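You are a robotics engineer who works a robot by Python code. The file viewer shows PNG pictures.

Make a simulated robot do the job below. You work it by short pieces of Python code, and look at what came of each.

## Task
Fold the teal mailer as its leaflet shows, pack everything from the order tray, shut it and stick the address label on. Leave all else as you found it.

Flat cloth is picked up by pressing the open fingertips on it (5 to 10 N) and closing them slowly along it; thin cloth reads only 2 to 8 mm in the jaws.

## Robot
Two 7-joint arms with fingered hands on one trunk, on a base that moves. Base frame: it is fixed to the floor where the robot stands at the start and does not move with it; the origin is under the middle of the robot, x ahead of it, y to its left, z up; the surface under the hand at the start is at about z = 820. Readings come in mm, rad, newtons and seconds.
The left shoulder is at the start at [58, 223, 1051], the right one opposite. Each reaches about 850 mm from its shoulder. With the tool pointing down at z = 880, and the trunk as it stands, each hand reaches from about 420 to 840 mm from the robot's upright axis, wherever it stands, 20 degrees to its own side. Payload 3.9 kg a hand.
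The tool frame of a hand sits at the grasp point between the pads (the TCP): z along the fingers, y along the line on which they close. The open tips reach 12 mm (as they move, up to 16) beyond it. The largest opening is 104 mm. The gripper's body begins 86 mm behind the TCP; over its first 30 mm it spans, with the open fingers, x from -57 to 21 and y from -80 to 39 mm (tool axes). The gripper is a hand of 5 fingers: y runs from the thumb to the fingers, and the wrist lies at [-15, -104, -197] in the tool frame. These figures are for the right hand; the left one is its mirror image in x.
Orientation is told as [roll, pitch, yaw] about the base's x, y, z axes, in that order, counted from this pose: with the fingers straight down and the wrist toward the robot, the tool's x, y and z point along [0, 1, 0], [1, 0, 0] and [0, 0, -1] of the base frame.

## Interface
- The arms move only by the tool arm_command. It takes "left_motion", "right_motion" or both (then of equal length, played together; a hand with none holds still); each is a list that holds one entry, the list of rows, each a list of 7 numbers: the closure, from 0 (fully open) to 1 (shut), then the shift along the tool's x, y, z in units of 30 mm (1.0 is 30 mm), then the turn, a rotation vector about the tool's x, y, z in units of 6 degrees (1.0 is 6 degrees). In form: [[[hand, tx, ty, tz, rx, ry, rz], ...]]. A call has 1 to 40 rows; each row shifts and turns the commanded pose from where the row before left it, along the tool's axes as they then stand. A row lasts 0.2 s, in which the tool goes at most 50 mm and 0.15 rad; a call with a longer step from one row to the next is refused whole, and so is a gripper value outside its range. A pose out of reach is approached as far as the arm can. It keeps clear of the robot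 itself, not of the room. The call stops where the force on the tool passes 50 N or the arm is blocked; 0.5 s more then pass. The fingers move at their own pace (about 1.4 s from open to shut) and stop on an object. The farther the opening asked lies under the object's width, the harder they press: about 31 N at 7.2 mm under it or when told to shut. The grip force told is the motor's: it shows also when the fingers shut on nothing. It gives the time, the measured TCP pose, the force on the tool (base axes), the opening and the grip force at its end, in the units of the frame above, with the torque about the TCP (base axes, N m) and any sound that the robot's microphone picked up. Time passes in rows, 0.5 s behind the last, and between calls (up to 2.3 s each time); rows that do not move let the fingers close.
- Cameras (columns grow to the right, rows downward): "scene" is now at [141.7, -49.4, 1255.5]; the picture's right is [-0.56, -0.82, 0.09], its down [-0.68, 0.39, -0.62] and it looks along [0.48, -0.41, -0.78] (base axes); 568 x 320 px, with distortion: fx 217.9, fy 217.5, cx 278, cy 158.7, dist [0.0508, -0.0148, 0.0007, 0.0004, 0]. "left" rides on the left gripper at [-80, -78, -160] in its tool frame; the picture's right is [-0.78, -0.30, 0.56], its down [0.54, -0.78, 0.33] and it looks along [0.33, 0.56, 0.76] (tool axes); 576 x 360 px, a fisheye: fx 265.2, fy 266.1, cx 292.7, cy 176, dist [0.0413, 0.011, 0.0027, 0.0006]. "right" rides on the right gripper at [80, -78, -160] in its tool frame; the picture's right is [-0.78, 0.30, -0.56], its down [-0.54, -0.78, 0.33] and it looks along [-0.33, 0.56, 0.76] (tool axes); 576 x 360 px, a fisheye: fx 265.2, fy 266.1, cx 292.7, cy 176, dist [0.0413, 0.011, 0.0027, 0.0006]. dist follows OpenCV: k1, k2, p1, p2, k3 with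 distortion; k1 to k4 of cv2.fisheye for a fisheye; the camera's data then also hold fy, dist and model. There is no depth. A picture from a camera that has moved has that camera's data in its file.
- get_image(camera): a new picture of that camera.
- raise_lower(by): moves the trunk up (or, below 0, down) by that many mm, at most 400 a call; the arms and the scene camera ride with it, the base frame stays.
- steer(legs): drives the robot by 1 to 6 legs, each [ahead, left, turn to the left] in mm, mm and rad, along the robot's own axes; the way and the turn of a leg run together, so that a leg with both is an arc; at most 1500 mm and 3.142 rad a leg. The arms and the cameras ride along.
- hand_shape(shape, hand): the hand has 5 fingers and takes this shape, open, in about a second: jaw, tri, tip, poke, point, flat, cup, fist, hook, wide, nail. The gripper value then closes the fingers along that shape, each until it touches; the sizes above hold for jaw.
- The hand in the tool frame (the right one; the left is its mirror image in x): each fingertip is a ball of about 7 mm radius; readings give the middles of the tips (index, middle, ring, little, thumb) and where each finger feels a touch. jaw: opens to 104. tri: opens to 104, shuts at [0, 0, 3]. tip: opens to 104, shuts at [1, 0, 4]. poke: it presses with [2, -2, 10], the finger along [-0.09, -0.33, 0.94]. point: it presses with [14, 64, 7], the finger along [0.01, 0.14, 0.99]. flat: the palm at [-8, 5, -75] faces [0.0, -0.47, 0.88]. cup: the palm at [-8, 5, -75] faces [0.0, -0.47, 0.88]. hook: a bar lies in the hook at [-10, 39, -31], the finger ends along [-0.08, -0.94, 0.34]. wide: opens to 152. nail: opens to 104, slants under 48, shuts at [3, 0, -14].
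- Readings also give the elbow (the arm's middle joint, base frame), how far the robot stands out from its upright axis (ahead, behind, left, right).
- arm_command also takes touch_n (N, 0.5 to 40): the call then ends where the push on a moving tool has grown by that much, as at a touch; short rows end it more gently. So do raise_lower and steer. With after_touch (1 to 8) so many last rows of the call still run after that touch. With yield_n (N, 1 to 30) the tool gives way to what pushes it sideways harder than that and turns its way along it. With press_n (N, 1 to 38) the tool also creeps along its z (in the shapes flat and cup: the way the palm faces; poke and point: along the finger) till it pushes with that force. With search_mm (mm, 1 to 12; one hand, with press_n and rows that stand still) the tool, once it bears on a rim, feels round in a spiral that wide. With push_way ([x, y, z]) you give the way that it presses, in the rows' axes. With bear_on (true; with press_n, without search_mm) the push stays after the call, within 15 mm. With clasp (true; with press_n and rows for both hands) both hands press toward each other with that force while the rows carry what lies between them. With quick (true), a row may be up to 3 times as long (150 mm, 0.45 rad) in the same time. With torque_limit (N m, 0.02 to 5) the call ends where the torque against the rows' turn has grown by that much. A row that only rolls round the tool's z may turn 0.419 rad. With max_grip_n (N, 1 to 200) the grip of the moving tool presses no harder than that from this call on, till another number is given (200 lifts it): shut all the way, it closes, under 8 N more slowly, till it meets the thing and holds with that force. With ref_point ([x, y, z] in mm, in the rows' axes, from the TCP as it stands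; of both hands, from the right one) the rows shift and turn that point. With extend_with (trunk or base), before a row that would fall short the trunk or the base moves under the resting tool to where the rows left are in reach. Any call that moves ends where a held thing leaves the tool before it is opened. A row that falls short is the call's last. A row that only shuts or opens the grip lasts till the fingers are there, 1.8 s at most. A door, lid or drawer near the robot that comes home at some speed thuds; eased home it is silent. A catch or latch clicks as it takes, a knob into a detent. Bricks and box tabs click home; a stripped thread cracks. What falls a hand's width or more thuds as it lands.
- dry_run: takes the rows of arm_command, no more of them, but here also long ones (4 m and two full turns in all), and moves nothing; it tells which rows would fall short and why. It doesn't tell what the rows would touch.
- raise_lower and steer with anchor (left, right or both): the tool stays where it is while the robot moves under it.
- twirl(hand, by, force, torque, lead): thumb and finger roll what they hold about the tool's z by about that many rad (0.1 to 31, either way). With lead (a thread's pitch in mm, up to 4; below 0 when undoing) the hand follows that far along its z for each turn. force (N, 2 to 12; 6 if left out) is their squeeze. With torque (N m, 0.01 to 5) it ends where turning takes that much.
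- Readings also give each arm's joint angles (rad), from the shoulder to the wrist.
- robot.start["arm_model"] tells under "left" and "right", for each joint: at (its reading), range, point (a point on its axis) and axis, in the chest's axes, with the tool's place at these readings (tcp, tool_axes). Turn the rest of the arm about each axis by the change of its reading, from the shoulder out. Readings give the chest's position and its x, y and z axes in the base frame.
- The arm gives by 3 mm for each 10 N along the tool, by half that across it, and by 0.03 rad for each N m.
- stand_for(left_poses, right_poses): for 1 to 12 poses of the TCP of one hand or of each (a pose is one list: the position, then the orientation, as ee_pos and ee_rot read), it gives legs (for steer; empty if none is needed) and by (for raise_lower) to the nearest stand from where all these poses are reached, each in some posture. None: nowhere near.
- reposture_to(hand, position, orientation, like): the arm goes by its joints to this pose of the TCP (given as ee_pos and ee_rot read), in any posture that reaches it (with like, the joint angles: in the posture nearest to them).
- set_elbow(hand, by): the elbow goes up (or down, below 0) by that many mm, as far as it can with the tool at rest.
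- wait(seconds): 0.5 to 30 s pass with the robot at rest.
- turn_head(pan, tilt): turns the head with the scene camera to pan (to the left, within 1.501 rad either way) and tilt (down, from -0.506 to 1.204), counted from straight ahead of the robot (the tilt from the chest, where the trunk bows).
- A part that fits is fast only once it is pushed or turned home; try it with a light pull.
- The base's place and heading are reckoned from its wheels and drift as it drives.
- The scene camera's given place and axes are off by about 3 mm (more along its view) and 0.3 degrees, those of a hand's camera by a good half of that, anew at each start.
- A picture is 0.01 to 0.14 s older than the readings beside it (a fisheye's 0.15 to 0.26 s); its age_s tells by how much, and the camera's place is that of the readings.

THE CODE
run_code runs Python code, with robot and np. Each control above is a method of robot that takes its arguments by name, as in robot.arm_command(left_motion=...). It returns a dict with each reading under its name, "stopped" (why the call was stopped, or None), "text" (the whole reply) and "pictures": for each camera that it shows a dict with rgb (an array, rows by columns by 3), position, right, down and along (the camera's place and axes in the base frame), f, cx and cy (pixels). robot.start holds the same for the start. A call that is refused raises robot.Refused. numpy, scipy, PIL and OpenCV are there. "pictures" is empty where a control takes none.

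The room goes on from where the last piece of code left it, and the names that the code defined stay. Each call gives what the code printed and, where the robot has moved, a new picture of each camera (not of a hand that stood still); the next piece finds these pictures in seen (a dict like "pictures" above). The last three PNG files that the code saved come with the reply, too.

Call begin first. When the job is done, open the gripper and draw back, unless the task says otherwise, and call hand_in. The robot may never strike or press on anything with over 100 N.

Request:
begin()

```text
The code runs in /workdir/runs/start0.
clock: 0.0
left_ee_pos: [503.1, -18.9, 1113.0]
left_ee_rot: [0.0, 0.002, 0.001]
left_contact_force: [0.4, 0.0, -0.4]
left_ft_torque: [-0.04, -0.01, -0.01]
left_width: 103.5
left_grasp_force: 0.1
left_shape: jaw
left_fingertips: [[-5.9, 57.2, 3.3], [11.1, 59.7, 3.7], [27.9, 60.4, 0.2], [43.3, 58.0, -18.6], [0.8, -59.4, 2.4]]
left_joint angles: [2.053, 0.164, -1.108, 1.522, 1.199, -1.936, 1.213]
left_elbow: [365.6, 258.0, 1162.2]
right_ee_pos: [308.0, -421.8, 1031.9]
right_ee_rot: [0.003, 0.0, 0.0]
right_contact_force: [-0.4, 0.3, 0.2]
right_ft_torque: [0.0, 0.03, 0.0]
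right_width: 103.6
right_grasp_force: 0.2
right_shape: jaw
right_fingertips: [[5.8, 57.5, 2.7], [-11.4, 58.6, 3.7], [-28.5, 59.4, 0.1], [-42.9, 56.9, -18.6], [0.6, -58.8, 1.9]]
right_joint angles: [1.031, 2.33, -0.546, 2.229, 2.1, -0.983, 0.195]
right_elbow: [-94.8, -466.8, 1205.7]
trunk travel left (down, up): [-175.0, 216.0]
robot x, y, heading: [-1.9, -1.3, -0.002]
stands out: [579.0, 424.0, 328.0, 543.0]
chest position: [18.0, -1.6, 1056.8]
chest axes: [[0.986, 0.0003, -0.167], [0.0, 1.0, 0.0018], [0.167, -0.0018, 0.9859]]
head pan, tilt: [-0.607, 0.756]
at 0 s; pictures: scene, right, left
```

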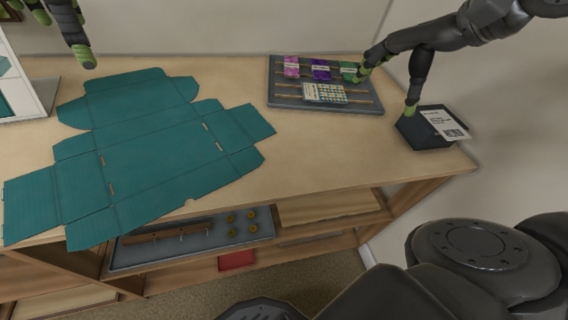

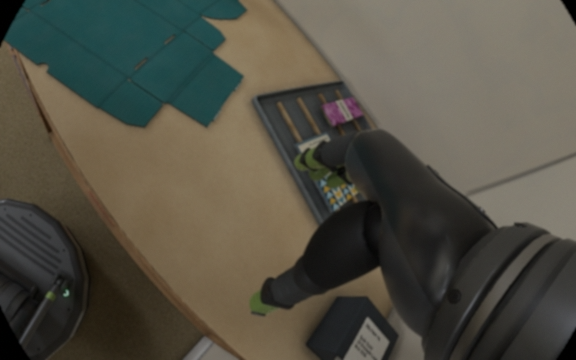

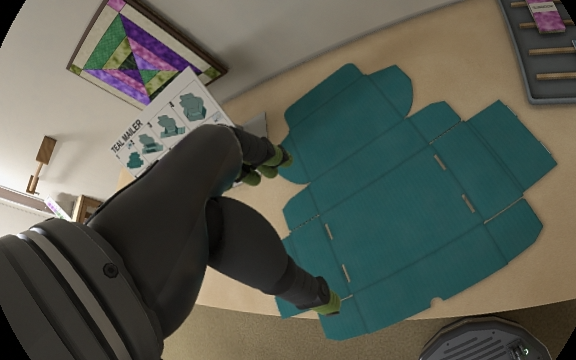

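```python
import numpy as np, cv2, json
from PIL import Image
print(robot.start.keys())
print(json.dumps(robot.start['arm_model'],default=str)[:3500])
def save(p,name,scale=2):
    im=Image.fromarray(p['rgb']); im=im.resize((int(im.width*scale),int(im.height*scale)),Image.LANCZOS); im.save(name)
r=robot.turn_head(pan=0.45,tilt=0.55)
print(r['text'])
r=robot.get_image(camera='scene')
print({k:v for k,v in r['pictures']['scene'].items() if k!='rgb'})
save(r['pictures']['scene'],'a.png',3)
```

```text
dict_keys(['stopped', 'text', 'clock', 'left_ee_pos', 'left_ee_rot', 'left_contact_force', 'left_ft_torque', 'left_width', 'left_grasp_force', 'left_shape', 'left_fingertips', 'left_joint angles', 'left_elbow', 'right_ee_pos', 'right_ee_rot', 'right_contact_force', 'right_ft_torque', 'right_width', 'right_grasp_force', 'right_shape', 'right_fingertips', 'right_joint angles', 'right_elbow', 'trunk travel left (down, up)', 'robot x, y, heading', 'stands out', 'chest position', 'chest axes', 'head pan, tilt', 'pictures', 'arm_model'])
{"left": {"at": [2.05163, 0.16354, -1.10881, 1.52193, 1.19887, -1.93627, 1.213], "range": [[-1.15192, 2.96706], [-0.40143, 2.56563], [-2.56563, 2.56563], [0.03491, 2.51327], [-2.86234, 2.86234], [-2.00713, 2.00713], [-3.00197, 3.00197]], "point": [[39.4, 155.4, 0.3], [39.4, 225.0, 0.1], [125.4, 241.0, 45.0], [324.4, 260.8, 159.0], [338.6, 180.4, 214.7], [331.5, 0.9, 314.6], [371.5, 0.8, 276.8]], "axis": [[-0.0003, -1.0, 0.0018], [-0.463, 0.0017, 0.8863], [-0.8746, -0.1634, -0.4566], [0.4787, -0.4412, -0.7591], [0.0346, 0.8733, -0.4859], [-0.6434, -0.3526, -0.6795], [-0.7266, 0.0018, 0.687]], "slides": [false, false, false, false, false, false, false], "tcp": [467.4, -14.6, 137.6], "tool_axes": [[-0.0005, 1.0, -0.0031], [0.986, 0.001, 0.1668], [0.1668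, -0.003, -0.986]]}, "right": {"at": [1.03201, 2.32984, -0.54611, 2.22948, 2.09928, -0.9821, 0.19513], "range": [[-1.15192, 2.96706], [-0.40143, 2.56563], [-2.56563, 2.56563], [0.03491, 2.51327], [-2.86234, 2.86234], [-2.00713, 2.00713], [-3.00197, 3.00197]], "point": [[39.3, -151.6, 0.8], [39.3, -221.1, 0.9], [-18.8, -292.4, 35.7], [-139.1, -465.7, 127.8], [-45.8, -465.9, 160.4], [152.4, -432.7, 203.9], [192.4, -432.8, 166.1]], "axis": [[-0.0003, -1.0, 0.0018], [-0.5126, -0.0014, -0.8586], [-0.5911, -0.7247, 0.3541], [-0.2659, 0.5895, 0.7627], [0.964, 0.1615, 0.2112], [0.1329, -0.9807, 0.1433], [0.7268, -0.0019, -0.6869]], "slides": [false, false, false, false, false, false, false], "tcp": [288.3, -418.1, 26.8], "tool_axes": [[0.0003, 1.0, -0.0024], [0.986, 0.0001, 0.167], [0.167, -0.0024, -0.9859]]}}
clock: 1.7
left_ee_pos: [503.4, -18.6, 1113.2]
left_ee_rot: [0.002, 0.003, 0.001]
left_contact_force: [0.1, -0.1, 0.0]
left_ft_torque: [0.02, 0.01, 0.03]
left_width: 103.5
left_grasp_force: 0.0
left_shape: jaw
left_fingertips: [[-5.9, 57.2, 3.3], [11.1, 59.7, 3.7], [27.9, 60.4, 0.2], [43.3, 58.0, -18.6], [0.8, -59.4, 2.4]]
left_joint angles: [2.053, 0.164, -1.11, 1.52, 1.199, -1.936, 1.211]
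left_elbow: [365.6, 258.0, 1162.2]
right_ee_pos: [308.2, -421.5, 1031.7]
right_ee_rot: [0.003, 0.002, 0.0]
right_contact_force: [0.6, 0.1, -0.2]
right_ft_torque: [0.03, -0.05, 0.0]
right_width: 103.6
right_grasp_force: 0.1
right_shape: jaw
right_fingertips: [[5.8, 57.5, 2.7], [-11.4, 58.6, 3.7], [-28.5, 59.4, 0.1], [-42.9, 56.9, -18.6], [0.6, -58.8, 1.9]]
right_joint angles: [1.031, 2.328, -0.546, 2.229, 2.1, -0.983, 0.195]
right_elbow: [-94.8, -466.8, 1205.7]
trunk travel left (down, up): [-175.0, 216.0]
robot x, y, heading: [-1.9, -1.3, -0.002]
stands out: [580.0, 424.0, 328.0, 543.0]
chest position: [18.0, -1.6, 1056.8]
chest axes: [[0.986, 0.0003, -0.167], [0.0, 1.0, 0.0018], [0.167, -0.0017, 0.986]]
head pan, tilt: [0.45, 0.55]
{'position': array([ 157.4,   36.9, 1271. ]), 'right': array([ 0.4291, -0.9002, -0.0743]), 'down': array([-0.6067, -0.2263, -0.7621]), 'along': array([ 0.6692,  0.3721, -0.6432]), 'f': 217.9, 'cx': 278.0, 'cy': 158.7, 'fy': 217.5, 'dist': array([ 0.0508, -0.0148,  0.0007,  0.0004,  0.    ]), 'model': 'radial', 'age_s': 0.091}
at 2 s; pictures: scene, a.png
```

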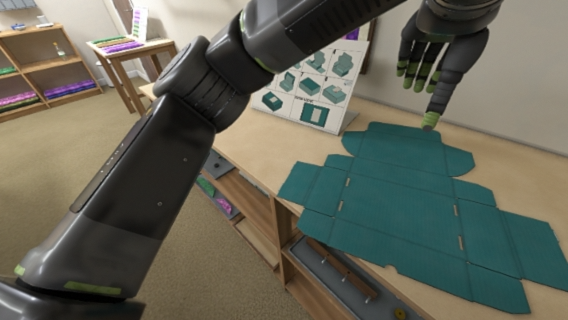

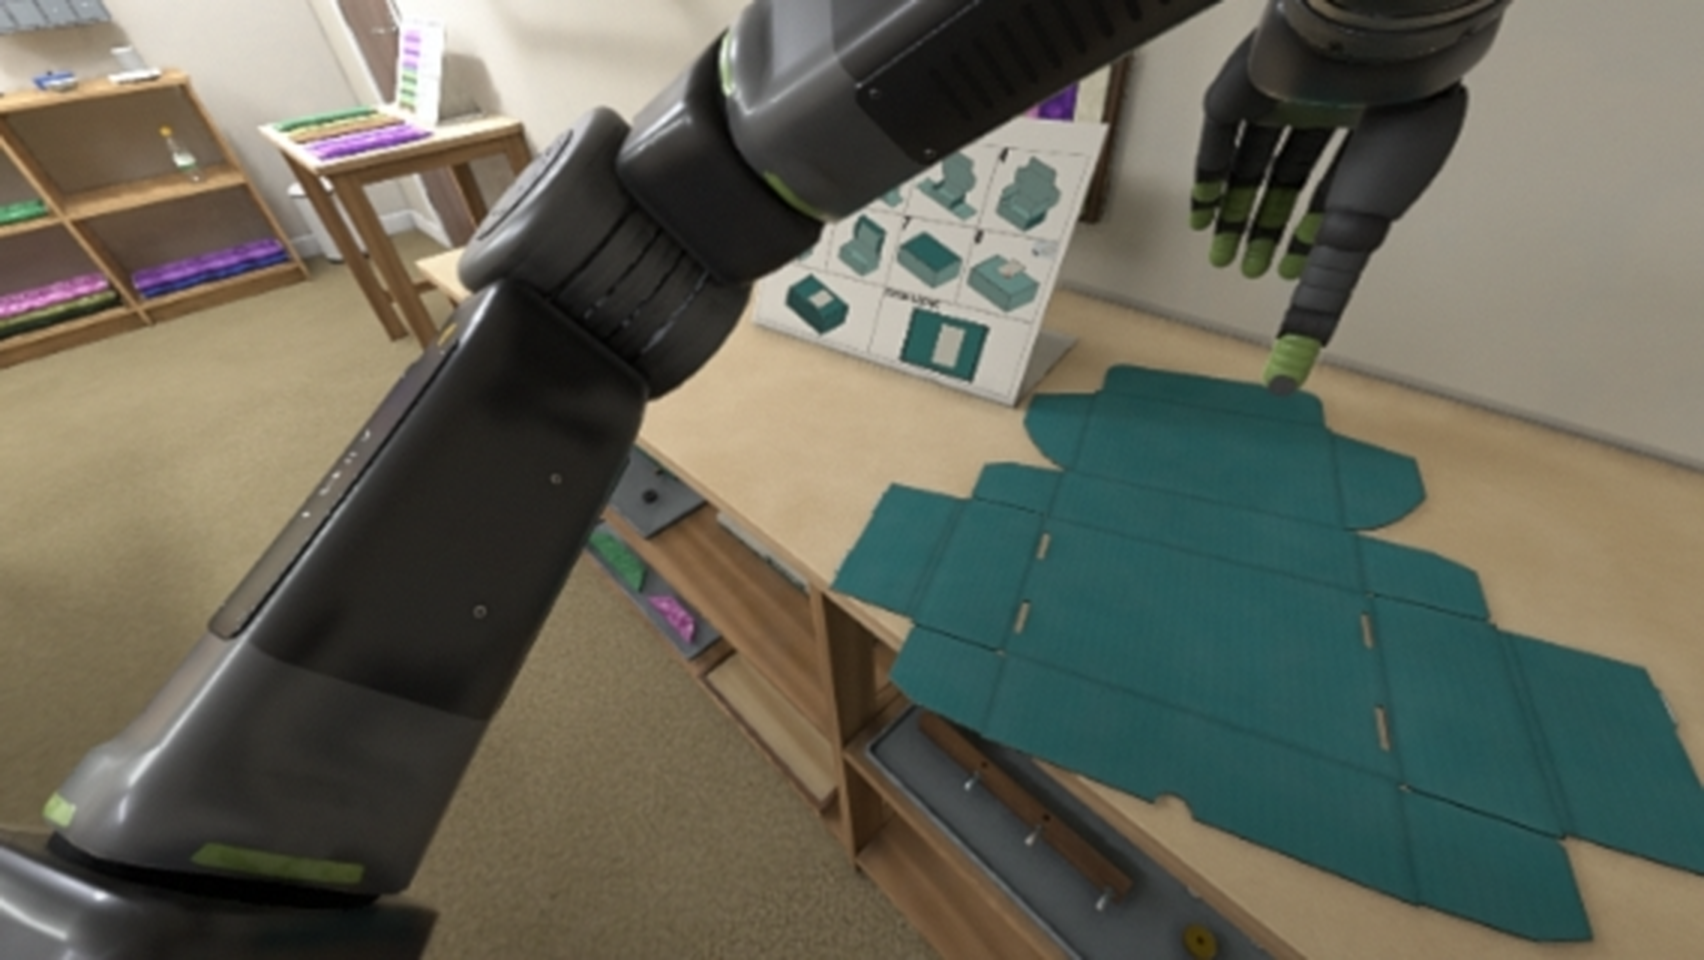

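```python
src = r'''
import numpy as np, cv2, json
from PIL import Image, ImageDraw
from scipy.spatial.transform import Rotation as Ro
R0=np.array([[0,1,0],[1,0,0],[0,0,-1.]]).T
def rpy2R(r): return Ro.from_euler('xyz',r).as_matrix()@R0
def R2rpy(R): return Ro.from_matrix(R@R0.T).as_euler('xyz')
def unit(v):
    v=np.array(v,float); return v/np.linalg.norm(v)
def rotv(axis,deg): return Ro.from_rotvec(unit(axis)*np.radians(deg)).as_matrix()
def Rzy(z,y):
    z=unit(z); y=np.array(y,float); y=unit(y-z*(y@z)); return np.array([np.cross(y,z),y,z]).T
def ray(p,u,v):
    K=np.array([[p['f'],0,p['cx']],[0,p.get('fy',p['f']),p['cy']],[0,0,1.]])
    pt=np.array([[[u,v]]],float)
    if p.get('model')=='radial': x=cv2.undistortPoints(pt,K,np.array(p['dist'],float))[0,0]
    else: x=cv2.fisheye.undistortPoints(pt,K,np.array(p['dist'],float)[:4])[0,0]
    return unit(p['right']*x[0]+p['down']*x[1]+p['along'])
def onz(p,u,v,z):
    d=ray(p,u,v); o=np.array(p['position']); return o+d*(z-o[2])/d[2]
def onplane(p,u,v,P,n):
    d=ray(p,u,v); o=np.array(p['position']); n=np.array(n,float); return o+d*((np.array(P)-o)@n)/(d@n)
def proj(p,P):
    P=np.atleast_2d(np.array(P,float))-np.array(p['position'])
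    x=P@p['right']; y=P@p['down']; z=P@p['along']; d=p['dist']
    if p.get('model')=='radial':
        zz=np.maximum(z,1e-3); a=x/zz; b=y/zz; r2=a*a+b*b; k=1+d[0]*r2+d[1]*r2**2+d[4]*r2**3
        aa=a*k+2*d[2]*a*b+d[3]*(r2+2*a*a); bb=b*k+d[2]*(r2+2*b*b)+2*d[3]*a*b
        bad=(z<1)|(r2>3.5); aa=np.where(bad,-99,aa); bb=np.where(bad,-99,bb)
    else:
        r=np.hypot(x,y)+1e-9; th=np.arctan2(r,z); td=th*(1+d[0]*th**2+d[1]*th**4+d[2]*th**6+d[3]*th**8)
        aa=x/r*td; bb=y/r*td
    return np.stack([p['f']*aa+p['cx'],p.get('fy',p['f'])*bb+p['cy']],-1)
def tri(obs):
    A=np.zeros((3,3)); b=np.zeros(3)
    for p,u,v in obs:
        d=ray(p,u,v); M=np.eye(3)-np.outer(d,d); A+=M; b+=M@p['position']
    X=np.linalg.solve(A,b)
    return X,[float(np.linalg.norm(np.cross(X-p['position'],ray(p,u,v)))) for p,u,v in obs]
def save(p,name,scale=2,box=None,pts=None,lines=None,gamma=1.0):
    rgb=p['rgb']
    if gamma!=1: rgb=(255*(rgb/255.)**gamma).astype(np.uint8)
    im=Image.fromarray(rgb); x0=y0=0
    if box: im=im.crop(box); x0,y0=box[:2]
    im=im.resize((int(im.width*scale),int(im.height*scale)),Image.BICUBIC)
    dr=ImageDraw.Draw(im)
    T=lambda q:((q[0]-x0+.5)*scale-.5,(q[1]-y0+.5)*scale-.5)
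    if pts is not None:
        for i,q in enumerate(proj(p,pts)):
            a,b=T(q); dr.ellipse([a-2,b-2,a+2,b+2],fill=(255,0,0)); dr.text((a+3,b+3),str(i),fill=(255,255,0))
    if lines is not None:
        for A,B in lines:
            qs=proj(p,np.linspace(A,B,12))
            if np.abs(qs).max()<2000: dr.line([T(q) for q in qs],fill=(255,60,60),width=1)
    im.save(name)
def ortho(p,O,ex,ey,w,h,s=2,gamma=1.0):
    # picture of a plane: pixel (i,j) = O+ex*i/s+ey*j/s
    I,J=np.meshgrid(np.arange(int(w*s))/s,np.arange(int(h*s))/s)
    P=np.array(O,float)+I[...,None]*np.array(ex,float)+J[...,None]*np.array(ey,float)
    q=proj(p,P.reshape(-1,3)).reshape(I.shape+(2,)).astype(np.float32)
    out=cv2.remap(p['rgb'],q[...,0],q[...,1],cv2.INTER_CUBIC)
    if gamma!=1: out=(255*(out/255.)**gamma).astype(np.uint8)
    return out
def pic(c): return robot.get_image(camera=c)['pictures'][c]
'''
open('h1.py','w').write(src); exec(src)
ps=pic('scene'); pl=pic('left'); pr=pic('right')
for u,v in [(1015/3,405/3),(755/3,322/3),(640/3,440/3),(1300/3,955/3),(1700/3,470/3),(1060/3,290/3)]:
    print(onz(ps,u,v,820).round())
print({k:v for k,v in pl.items() if k!='rgb'})
im=np.hstack([ortho(p,[950,500,820],[0,-1,0],[-1,0,0],1100,750,0.8) for p in (ps,pl)])
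Image.fromarray(im).save('a.png')
im=np.hstack([ortho(p,[950,300,820],[0,-1,0],[-1,0,0],1100,850,0.8) for p in (robot.start['pictures']['scene'],pr)])
Image.fromarray(im).save('b.png')
```

```text
[820. 152. 820.]
[911. 566. 820.]
[606. 544. 820.]
[ 353. -112.  820.]
[ 911. -437.  820.]
[1140.  164.  820.]
{'position': array([ 425.4, -100. , 1272.5]), 'right': array([-0.2964, -0.7755, -0.5574]), 'down': array([-0.777 ,  0.5352, -0.3313]), 'along': array([ 0.5553,  0.3349, -0.7612]), 'f': 265.2, 'cx': 292.7, 'cy': 176.0, 'fy': 266.1, 'dist': array([0.0413, 0.011 , 0.0027, 0.0006]), 'model': 'fisheye', 'age_s': 0.254}
at 2 s; pictures: a.png, b.png
```

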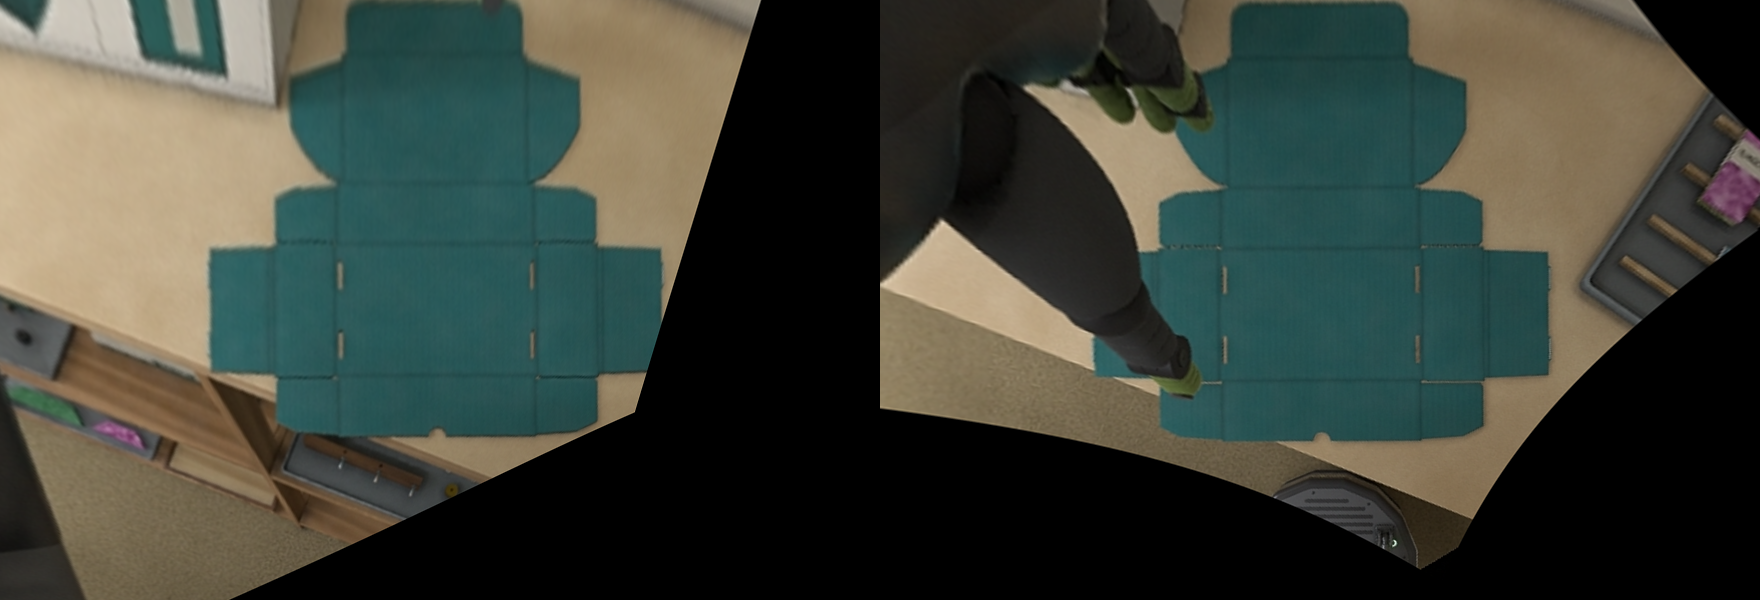

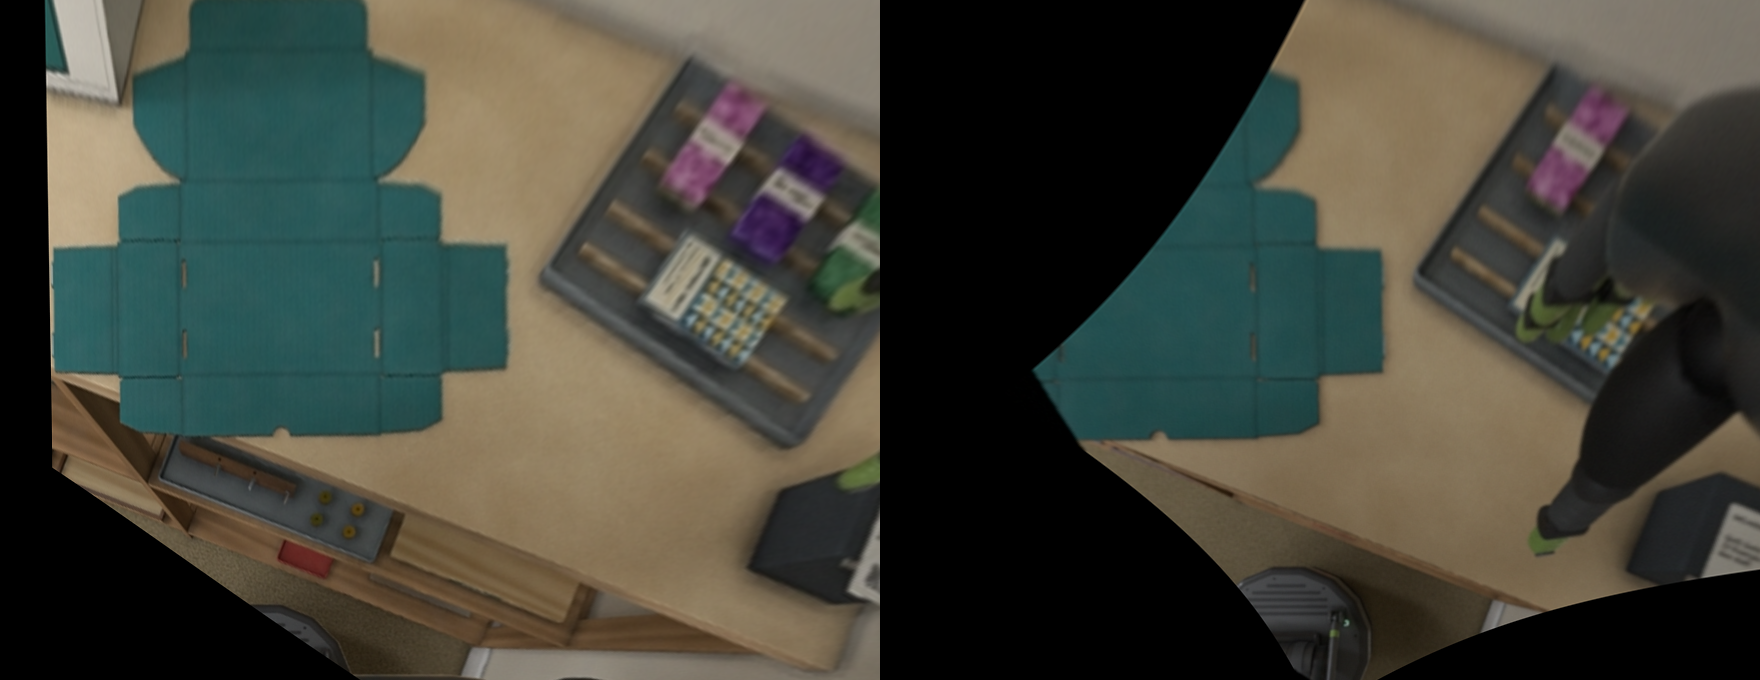

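```python
src = r'''
S={}
G={'left':0.0,'right':0.0}
def upd(r):
    for k,v in r.items():
        if k not in('pictures','text'): S[k]=v
    return r
def pose(h): return np.array(S[h+'_ee_pos'],float), rpy2R(S[h+'_ee_rot'])
CMD={}
def brief(r=None,hands=('left','right')):
    if r is not None and r.get('stopped'): print('STOPPED:',r['stopped'])
    if r is not None:
        for l in r['text'].split('\n'):
            k=l.split(':')[0]
            if not any(k.startswith(x) for x in('clock','left_ee','right_ee','left_contact','right_contact','left_ft','right_ft','left_width','right_width','left_grasp','right_grasp','left_shape','right_shape','left_fingertips','right_fingertips','left_joint','right_joint','left_elbow','right_elbow','trunk travel','robot x','stands out','chest','head pan')): print('  |',l)
    for h in hands:
        print(h,np.round(S[h+'_ee_pos'],1).tolist(),'rpy',np.degrees(S[h+'_ee_rot']).round(1).tolist(),'F',S[h+'_contact_force'],'w',S[h+'_width'],'g',S[h+'_grasp_force'])
def seg_n(p0,R0_,p1,R1,v,w):
    a=np.linalg.norm(Ro.from_matrix(R0_.T@R1).as_rotvec())
    return max(1,int(np.ceil(max(np.linalg.norm(p1-p0)/v,a/w)-1e-6)))
def interp(p0,R0_,p1,R1,n):
    rv=Ro.from_matrix(R0_.T@R1).as_rotvec()
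    return [(p0+(p1-p0)*i/n,R0_@Ro.from_rotvec(rv*i/n).as_matrix()) for i in range(1,n+1)]
def torows(p,R,path,g):
    rows=[]
    for i,(q,Q) in enumerate(path):
        gi=g[i] if hasattr(g,'__len__') else g
        rows.append([float(gi)]+(R.T@(q-p)/30).tolist()+(Ro.from_matrix(R.T@Q).as_rotvec()/np.radians(6)).tolist())
        p,R=q,Q
    return rows
def mkpath(h,wps,v=30,w=0.12,start=None):
    p,R=start if start is not None else pose(h); path=[]
    for q,Q in wps:
        q=p if q is None else np.array(q,float); Q=R if Q is None else Q
        path+=interp(p,R,q,Q,seg_n(p,R,q,Q,v,w)); p,R=q,Q
    return path
def play(paths,g=None,dry=False,starts=None,quiet=False,**kw):
    n=max(len(x) for x in paths.values()); g=g or {}
    rows={}
    for h,pa in paths.items():
        pa=list(pa)+[pa[-1]]*(n-len(pa))
        p,R=starts[h] if starts and h in starts else pose(h)
        gg=g.get(h,G[h]); rows[h]=torows(p,R,pa,gg)
        if not dry: G[h]=gg[-1] if hasattr(gg,'__len__') else gg; CMD[h]=pa[-1]
    if dry:
        r=robot.dry_run(**{h+'_motion':[x[:40]] for h,x in rows.items()}); print(r['text']); return r
    for i in range(0,n,40):
        r=upd(robot.arm_command(**{h+'_motion':[x[i:i+40]] for h,x in rows.items()},**kw))
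        if r['stopped']: break
    if not quiet: brief(r,list(paths))
    return r
def go(h,p=None,R=None,g=None,v=30,w=0.12,dry=False,**kw):
    return play({h:mkpath(h,[(p,R)],v,w)},g={h:g} if g is not None else None,dry=dry,**kw)
def via(h,wps,g=None,v=30,w=0.12,dry=False,**kw):
    return play({h:mkpath(h,wps,v,w)},g={h:g} if g is not None else None,dry=dry,**kw)
def rel(h,d,**kw): return go(h,pose(h)[0]+np.array(d,float),**kw)
def grip(h,g,**kw): return play({h:[pose(h)]},g={h:g},**kw)
def shape(h,s):
    r=upd(robot.hand_shape(shape=s,hand=h)); G[h]=0.; return r
def tips(h):
    p,R=pose(h); return p+np.array(S[h+'_fingertips'])@R.T
CAM={'left':(np.array([-80,-78,-160.]),np.array([[-.78,-.30,.56],[.54,-.78,.33],[.33,.56,.76]]).T),
     'right':(np.array([80,-78,-160.]),np.array([[-.78,.30,-.56],[-.54,-.78,.33],[-.33,.56,.76]]).T)}
def campose(h,C,T,right):
    z=unit(np.array(T,float)-C); x=unit(np.array(right,float)-z*(z@np.array(right,float))); y=np.cross(z,x)
    U,_,Vt=np.linalg.svd(CAM[h][1]); Rc=U@Vt
    R=np.array([x,y,z]).T@Rc.T
    return np.array(C,float)-R@CAM[h][0],R
def rp(r,p,y): return rpy2R(np.radians([r,p,y]))
def head(pan,tilt): return upd(robot.turn_head(pan=pan,tilt=tilt))
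'''
open('h2.py','w').write(src); exec(src)
upd(robot.wait(seconds=0.5))
p,R=campose('left',[600,300,1130],[900,470,960],[0.3,-1,0])
print(p,np.degrees(R2rpy(R)))
go('left',p,R,dry=True)
for rr in [(0,-30,0),(0,-40,20),(-10,-30,10)]:
    R=rp(*rr); print(R@CAM['left'][1], R@CAM['left'][0])
```

```text
[ 735.94273634  376.80783373 1012.93536352] [-39.20803699 -28.16442763  43.98892582]
every row is in reach
left fingertips at the last pose, as now bent (base frame): [[776.0, 408.0, 1043.0], [772.0, 422.0, 1033.0], [764.0, 436.0, 1027.0], [744.0, 449.0, 1030.0], [699.0, 341.0, 985.0]]
[[ 0.02019238 -0.51049981  0.86497423]
 [-0.78        0.54        0.33      ]
 [-0.63497423 -0.67578838 -0.37817931]] [-147.5499815   -80.           99.56406461]
[[ 0.38907457 -0.54684348  0.74930459]
 [-0.6884471   0.37562125  0.62390323]
 [-0.62182117 -0.754169   -0.22223272]] [-125.43004451 -130.78702448   72.42967734]
[[ 0.0992764  -0.54143482  0.84084812]
 [-0.861238    0.38634253  0.3442557 ]
 [-0.51030707 -0.75265383 -0.41780672]] [-142.09563779  -76.84297787  109.48966377]
at 2 s; pictures: scene
```

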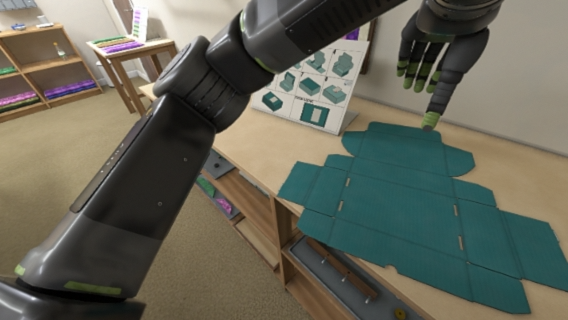

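```python
R=rp(-10,-30,15); C=np.array([580,290,1080.]); p=C-R@CAM['left'][0]; print(p)
go('left',p,R)
pl=pic('left'); save(pl,'a.png',3)
```

```text
[714.85761418 378.93501799 970.51033623]
  | left joints allow a turn about the tool's z of: [0.349, -2.094]
left [714.8, 379.2, 972.5] rpy [-10.3, -30.3, 15.1] F [-0.4, 0.8, -0.7] w 103.8 g 0.1
at 7 s; pictures: scene, left, a.png
```

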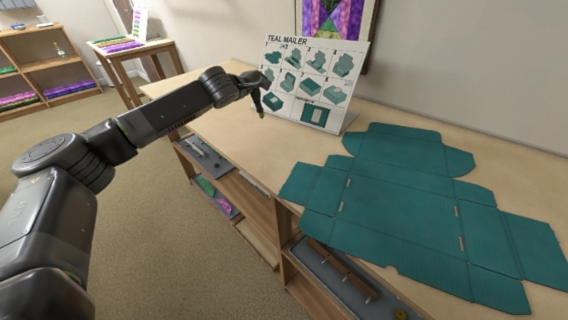

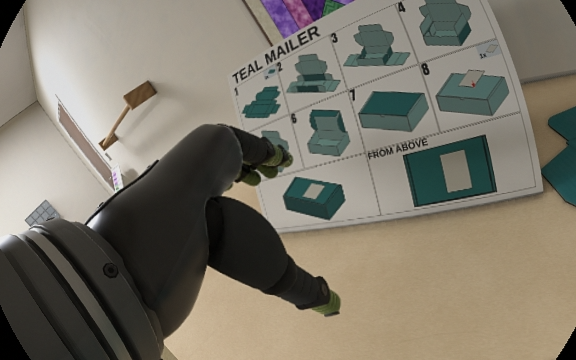

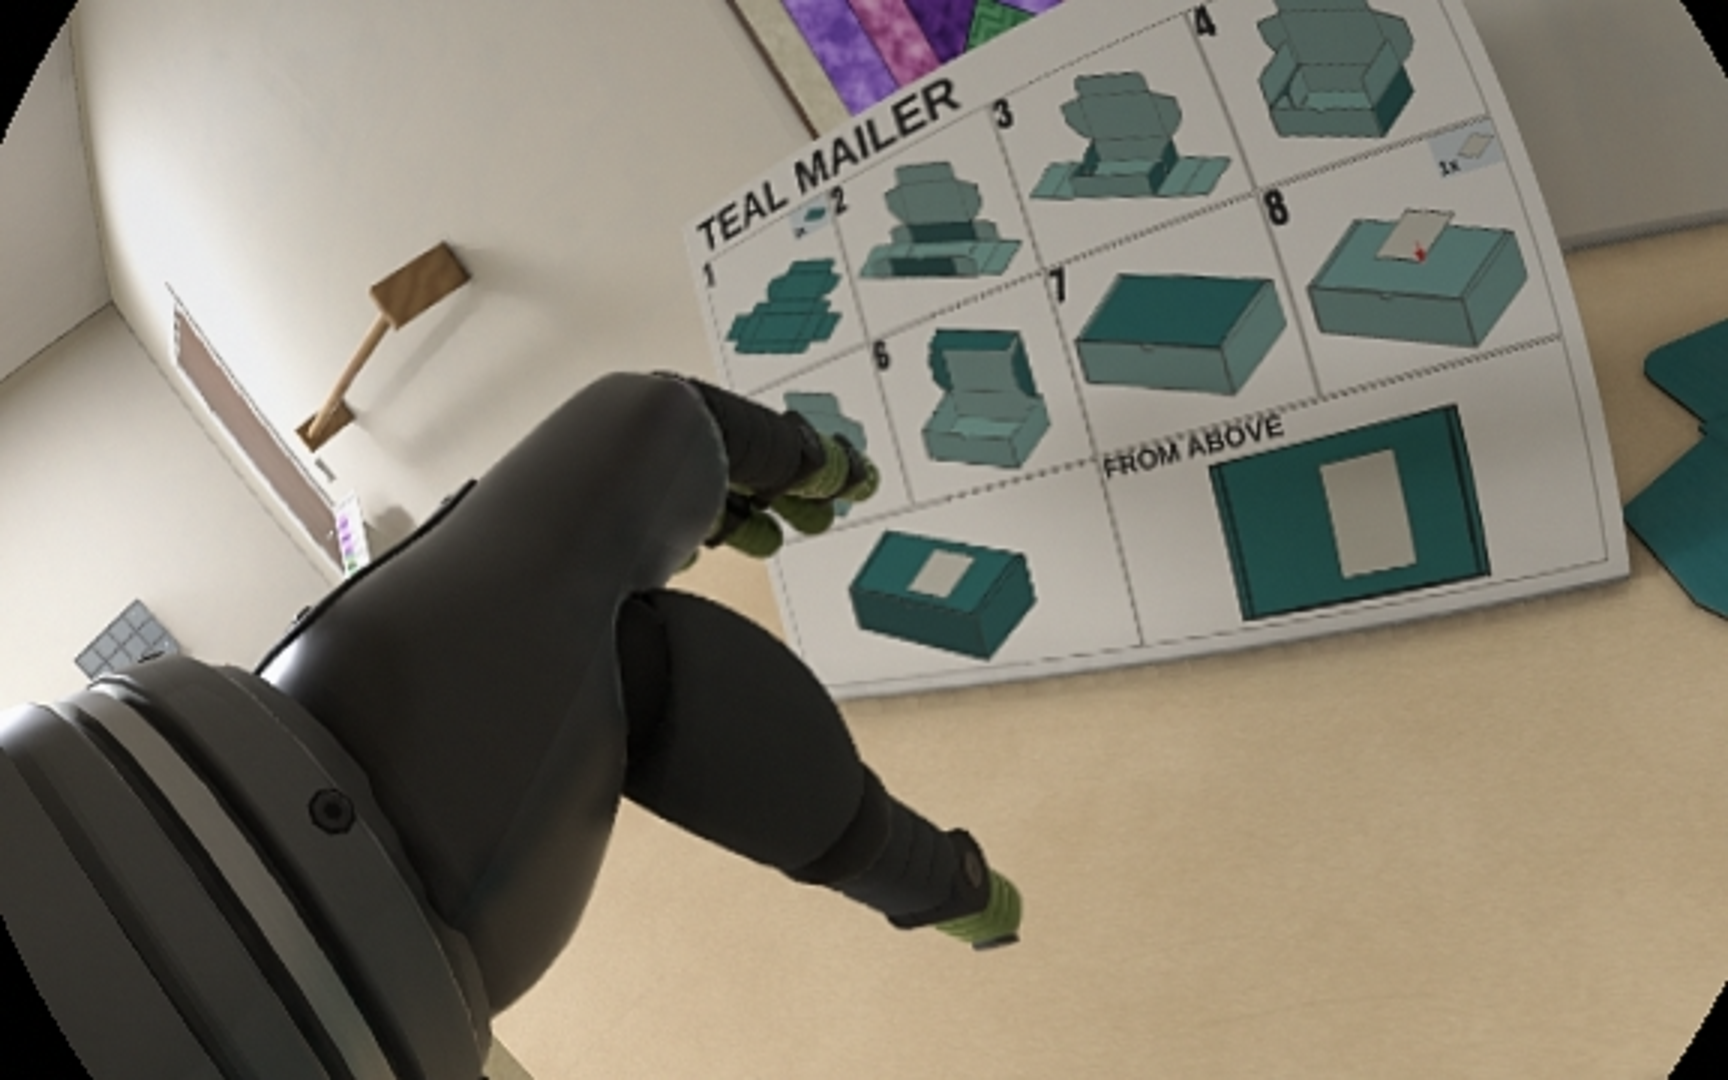

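```python
ps=pic('scene')
A,e=tri([(ps,338.5,134.5),(pl,543,192)]); print(A,e)
B,e=tri([(ps,266,35),(pl,228,76)]); print(B,e)
pl1=pl
R=rp(-12,-42,28); C=np.array([640,380,1090.]); p=C-R@CAM['left'][0]; print(p)
ex=unit([-0.12,-1,0]); up=B-A; up-=ex*(up@ex); H=np.linalg.norm(up); up/=H; n=np.cross(ex,up); print(n,H)
print('dist of tips',[(p+R@np.array(t)-A)@n for t in S['left_fingertips']])
```

```text
[798.78768271 151.01088139 834.83022869] [2.575540082464397, 2.575540082464545]
[1016.93403925  516.36202472 1087.50074081] [0.400212958382223, 0.4002129583821684]
[ 772.35103174  501.32201741 1013.52665503]
[-0.81915218  0.09829826  0.5650904 ] 306.2565246820037
dist of tips [np.float64(145.1249586735372), np.float64(149.1838008051287), np.float64(157.12447904817463), np.float64(179.62636364324442), np.float64(162.43890877621794)]
at 7 s; pictures: none, as the robot has not moved
```

```python
go('left',p,R)
pl=pic('left')
A=np.array([800,151,828.])
O=A+up*320-ex*440
Image.fromarray(ortho(pl,O,ex,-up,460,330,3.5,0.8)).save('a.png')
Image.fromarray(ortho(pl1,O,ex,-up,460,330,3.5,0.8)).save('b.png')
```

```text
| left joints allow a turn about the tool's z of: [0.349, -1.396]
left [772.3, 502.3, 1012.3] rpy [-12.0, -41.6, 27.8] F [-0.3, 0.3, 0.2] w 103.8 g 0.1
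at 8 s; pictures: scene, left, a.png, b.png
```

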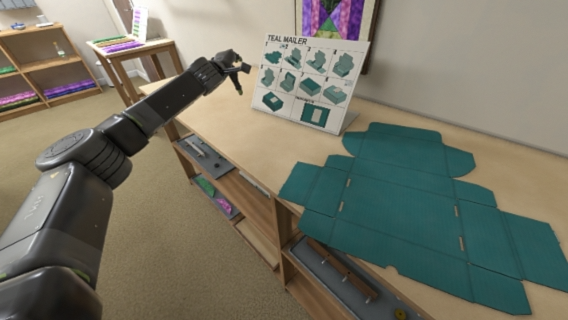

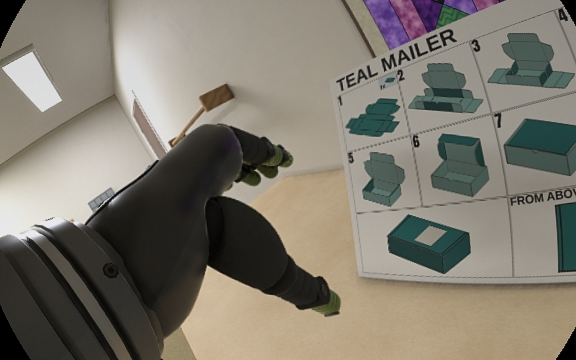

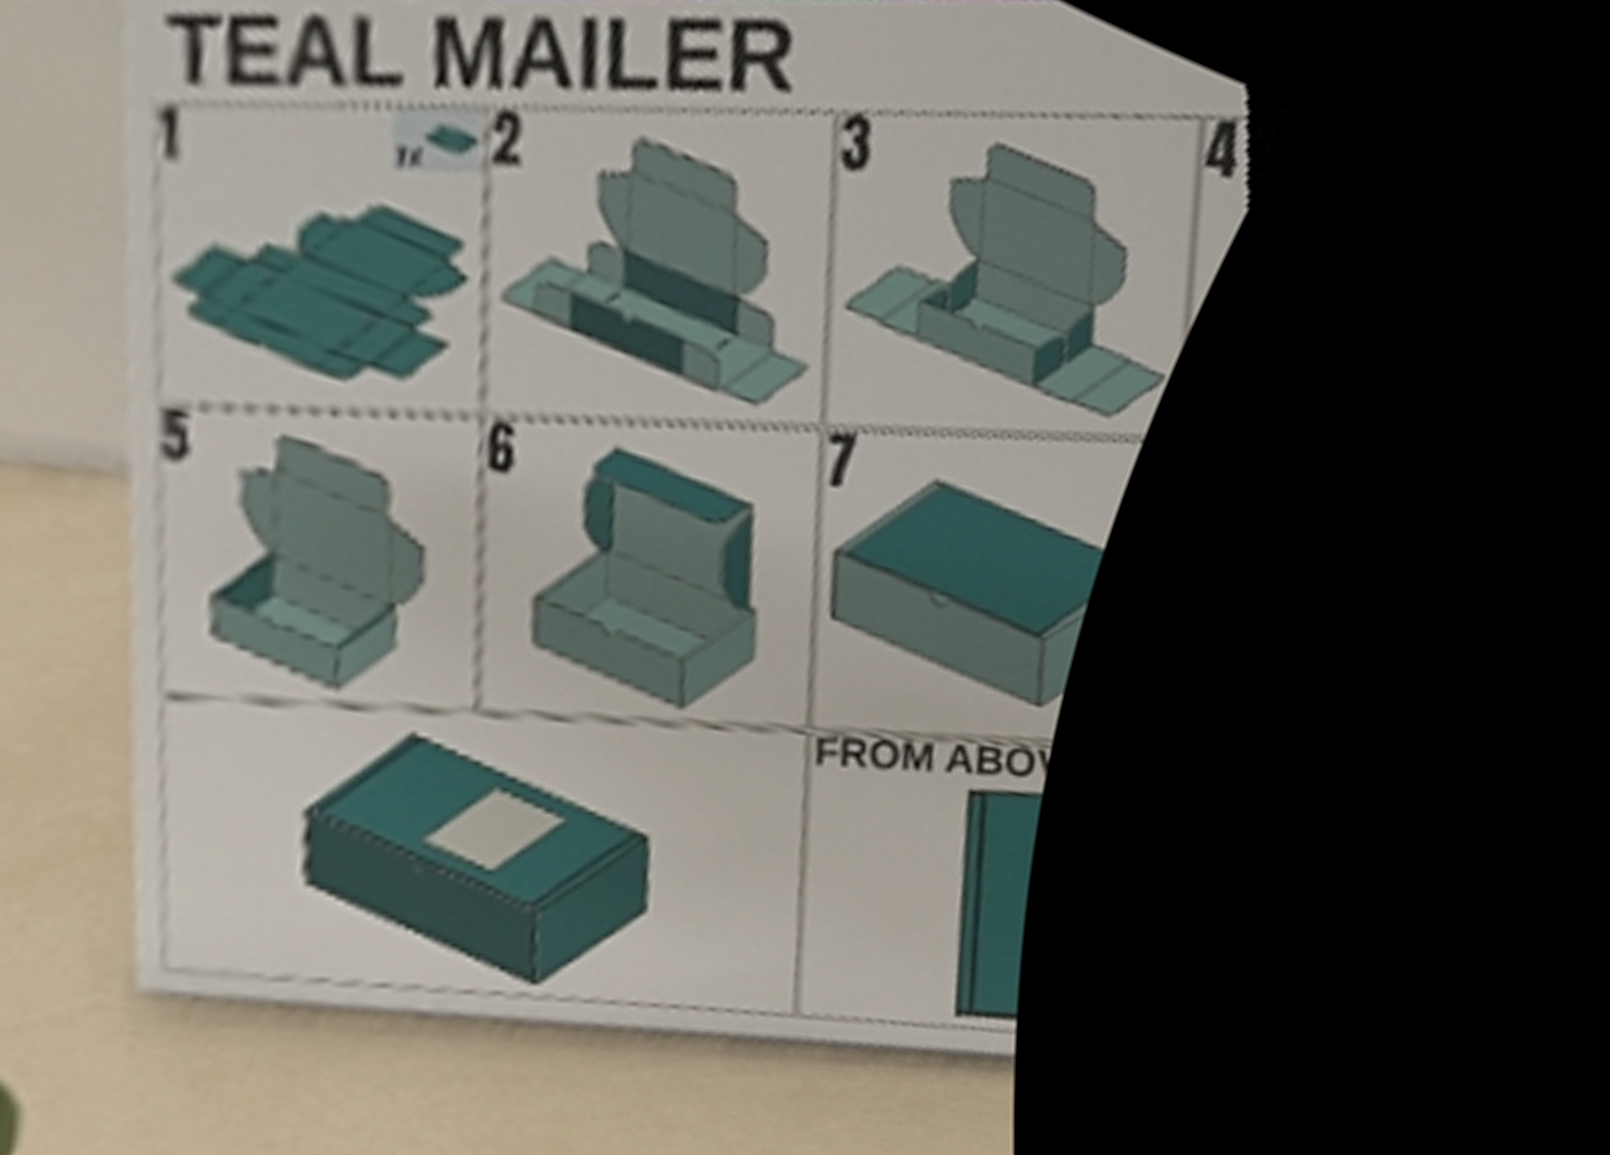

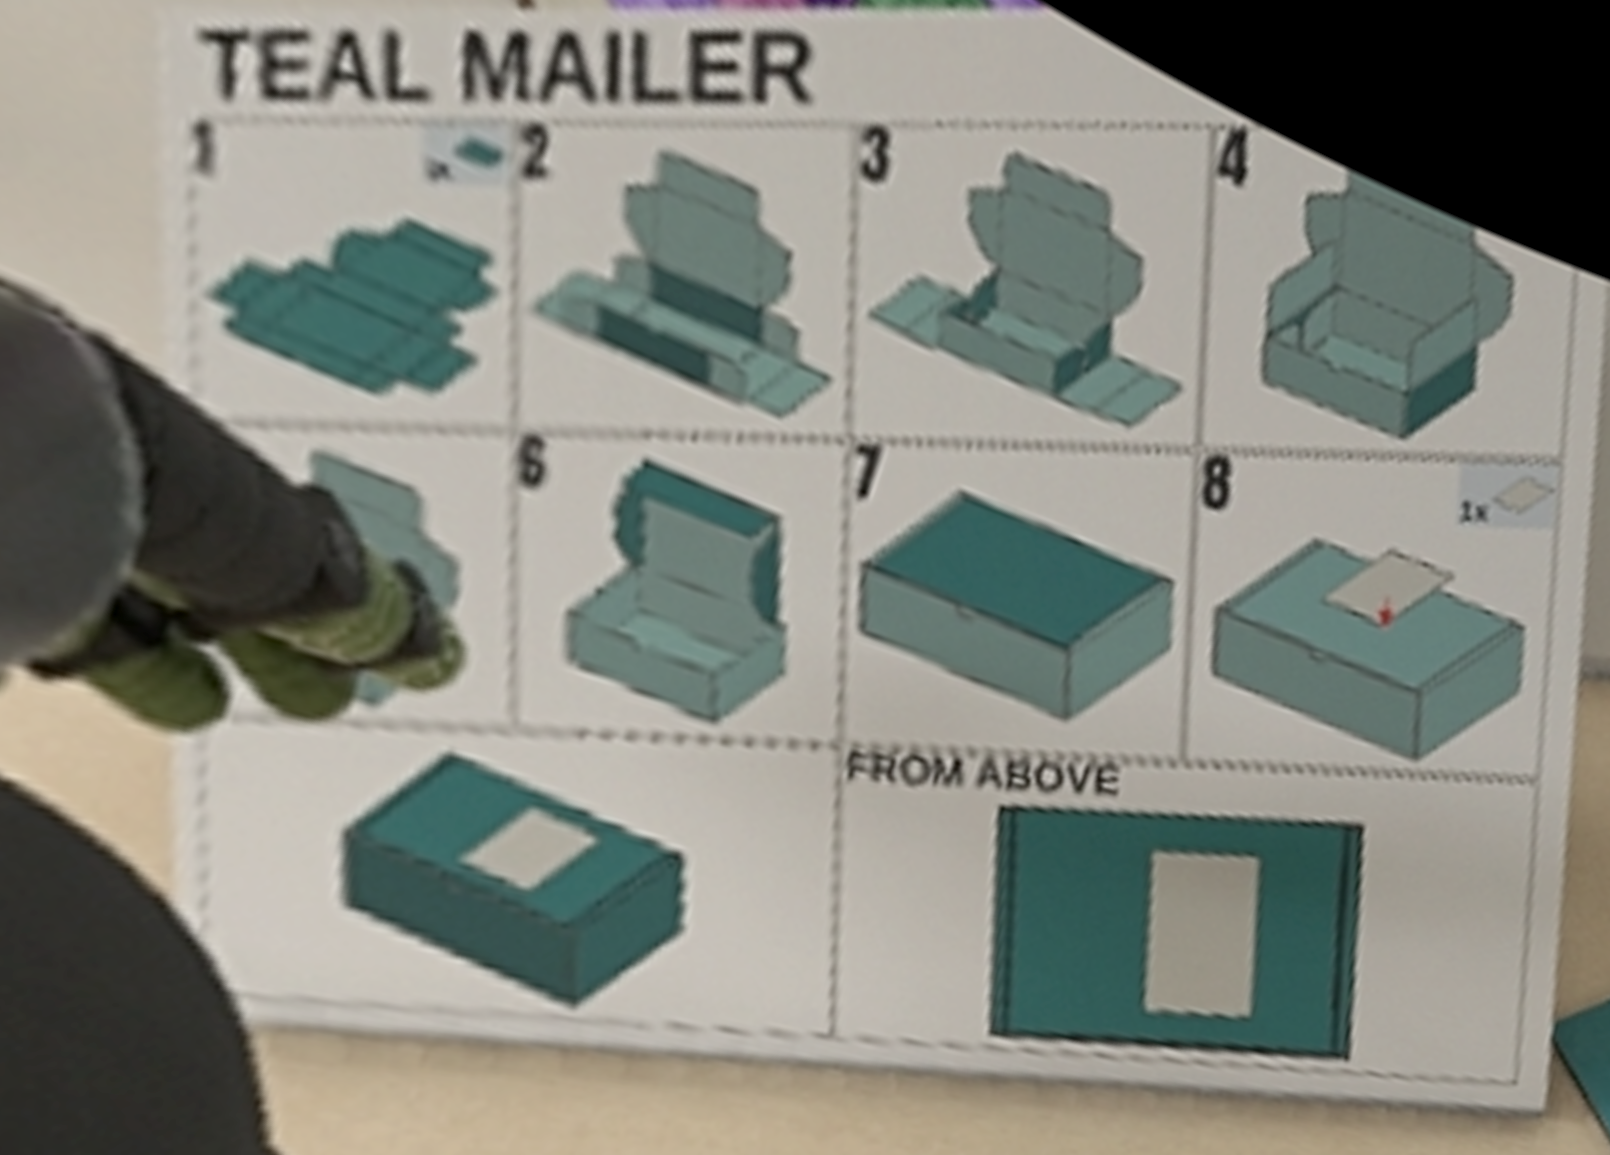

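```python
leaf1,leaf2=pl1,pl
R=rp(0,-5,-35); C=np.array([450,280,1075.]); p=C-R@CAM['left'][0]; print(p)
via('left',[([650,380,1020],rp(0,-20,0)),(p,R)])
head(0.0,0.85)
pl=pic('left'); ps=pic('scene'); save(pl,'a.png',3,gamma=0.8)
Image.fromarray(ortho(ps,[980,300,822],[0,-1,0],[-1,0,0],700,620,2,0.7)).save('b.png')
```

```text
[570.95984771 292.96496991 922.40699624]
  | left joints allow a turn about the tool's z of: [2.443, -3.316]
left [571.5, 293.3, 922.2] rpy [0.3, -5.1, -35.0] F [-0.3, -0.1, -0.2] w 103.8 g 0.2
at 13 s; pictures: scene, left, a.png, b.png
```

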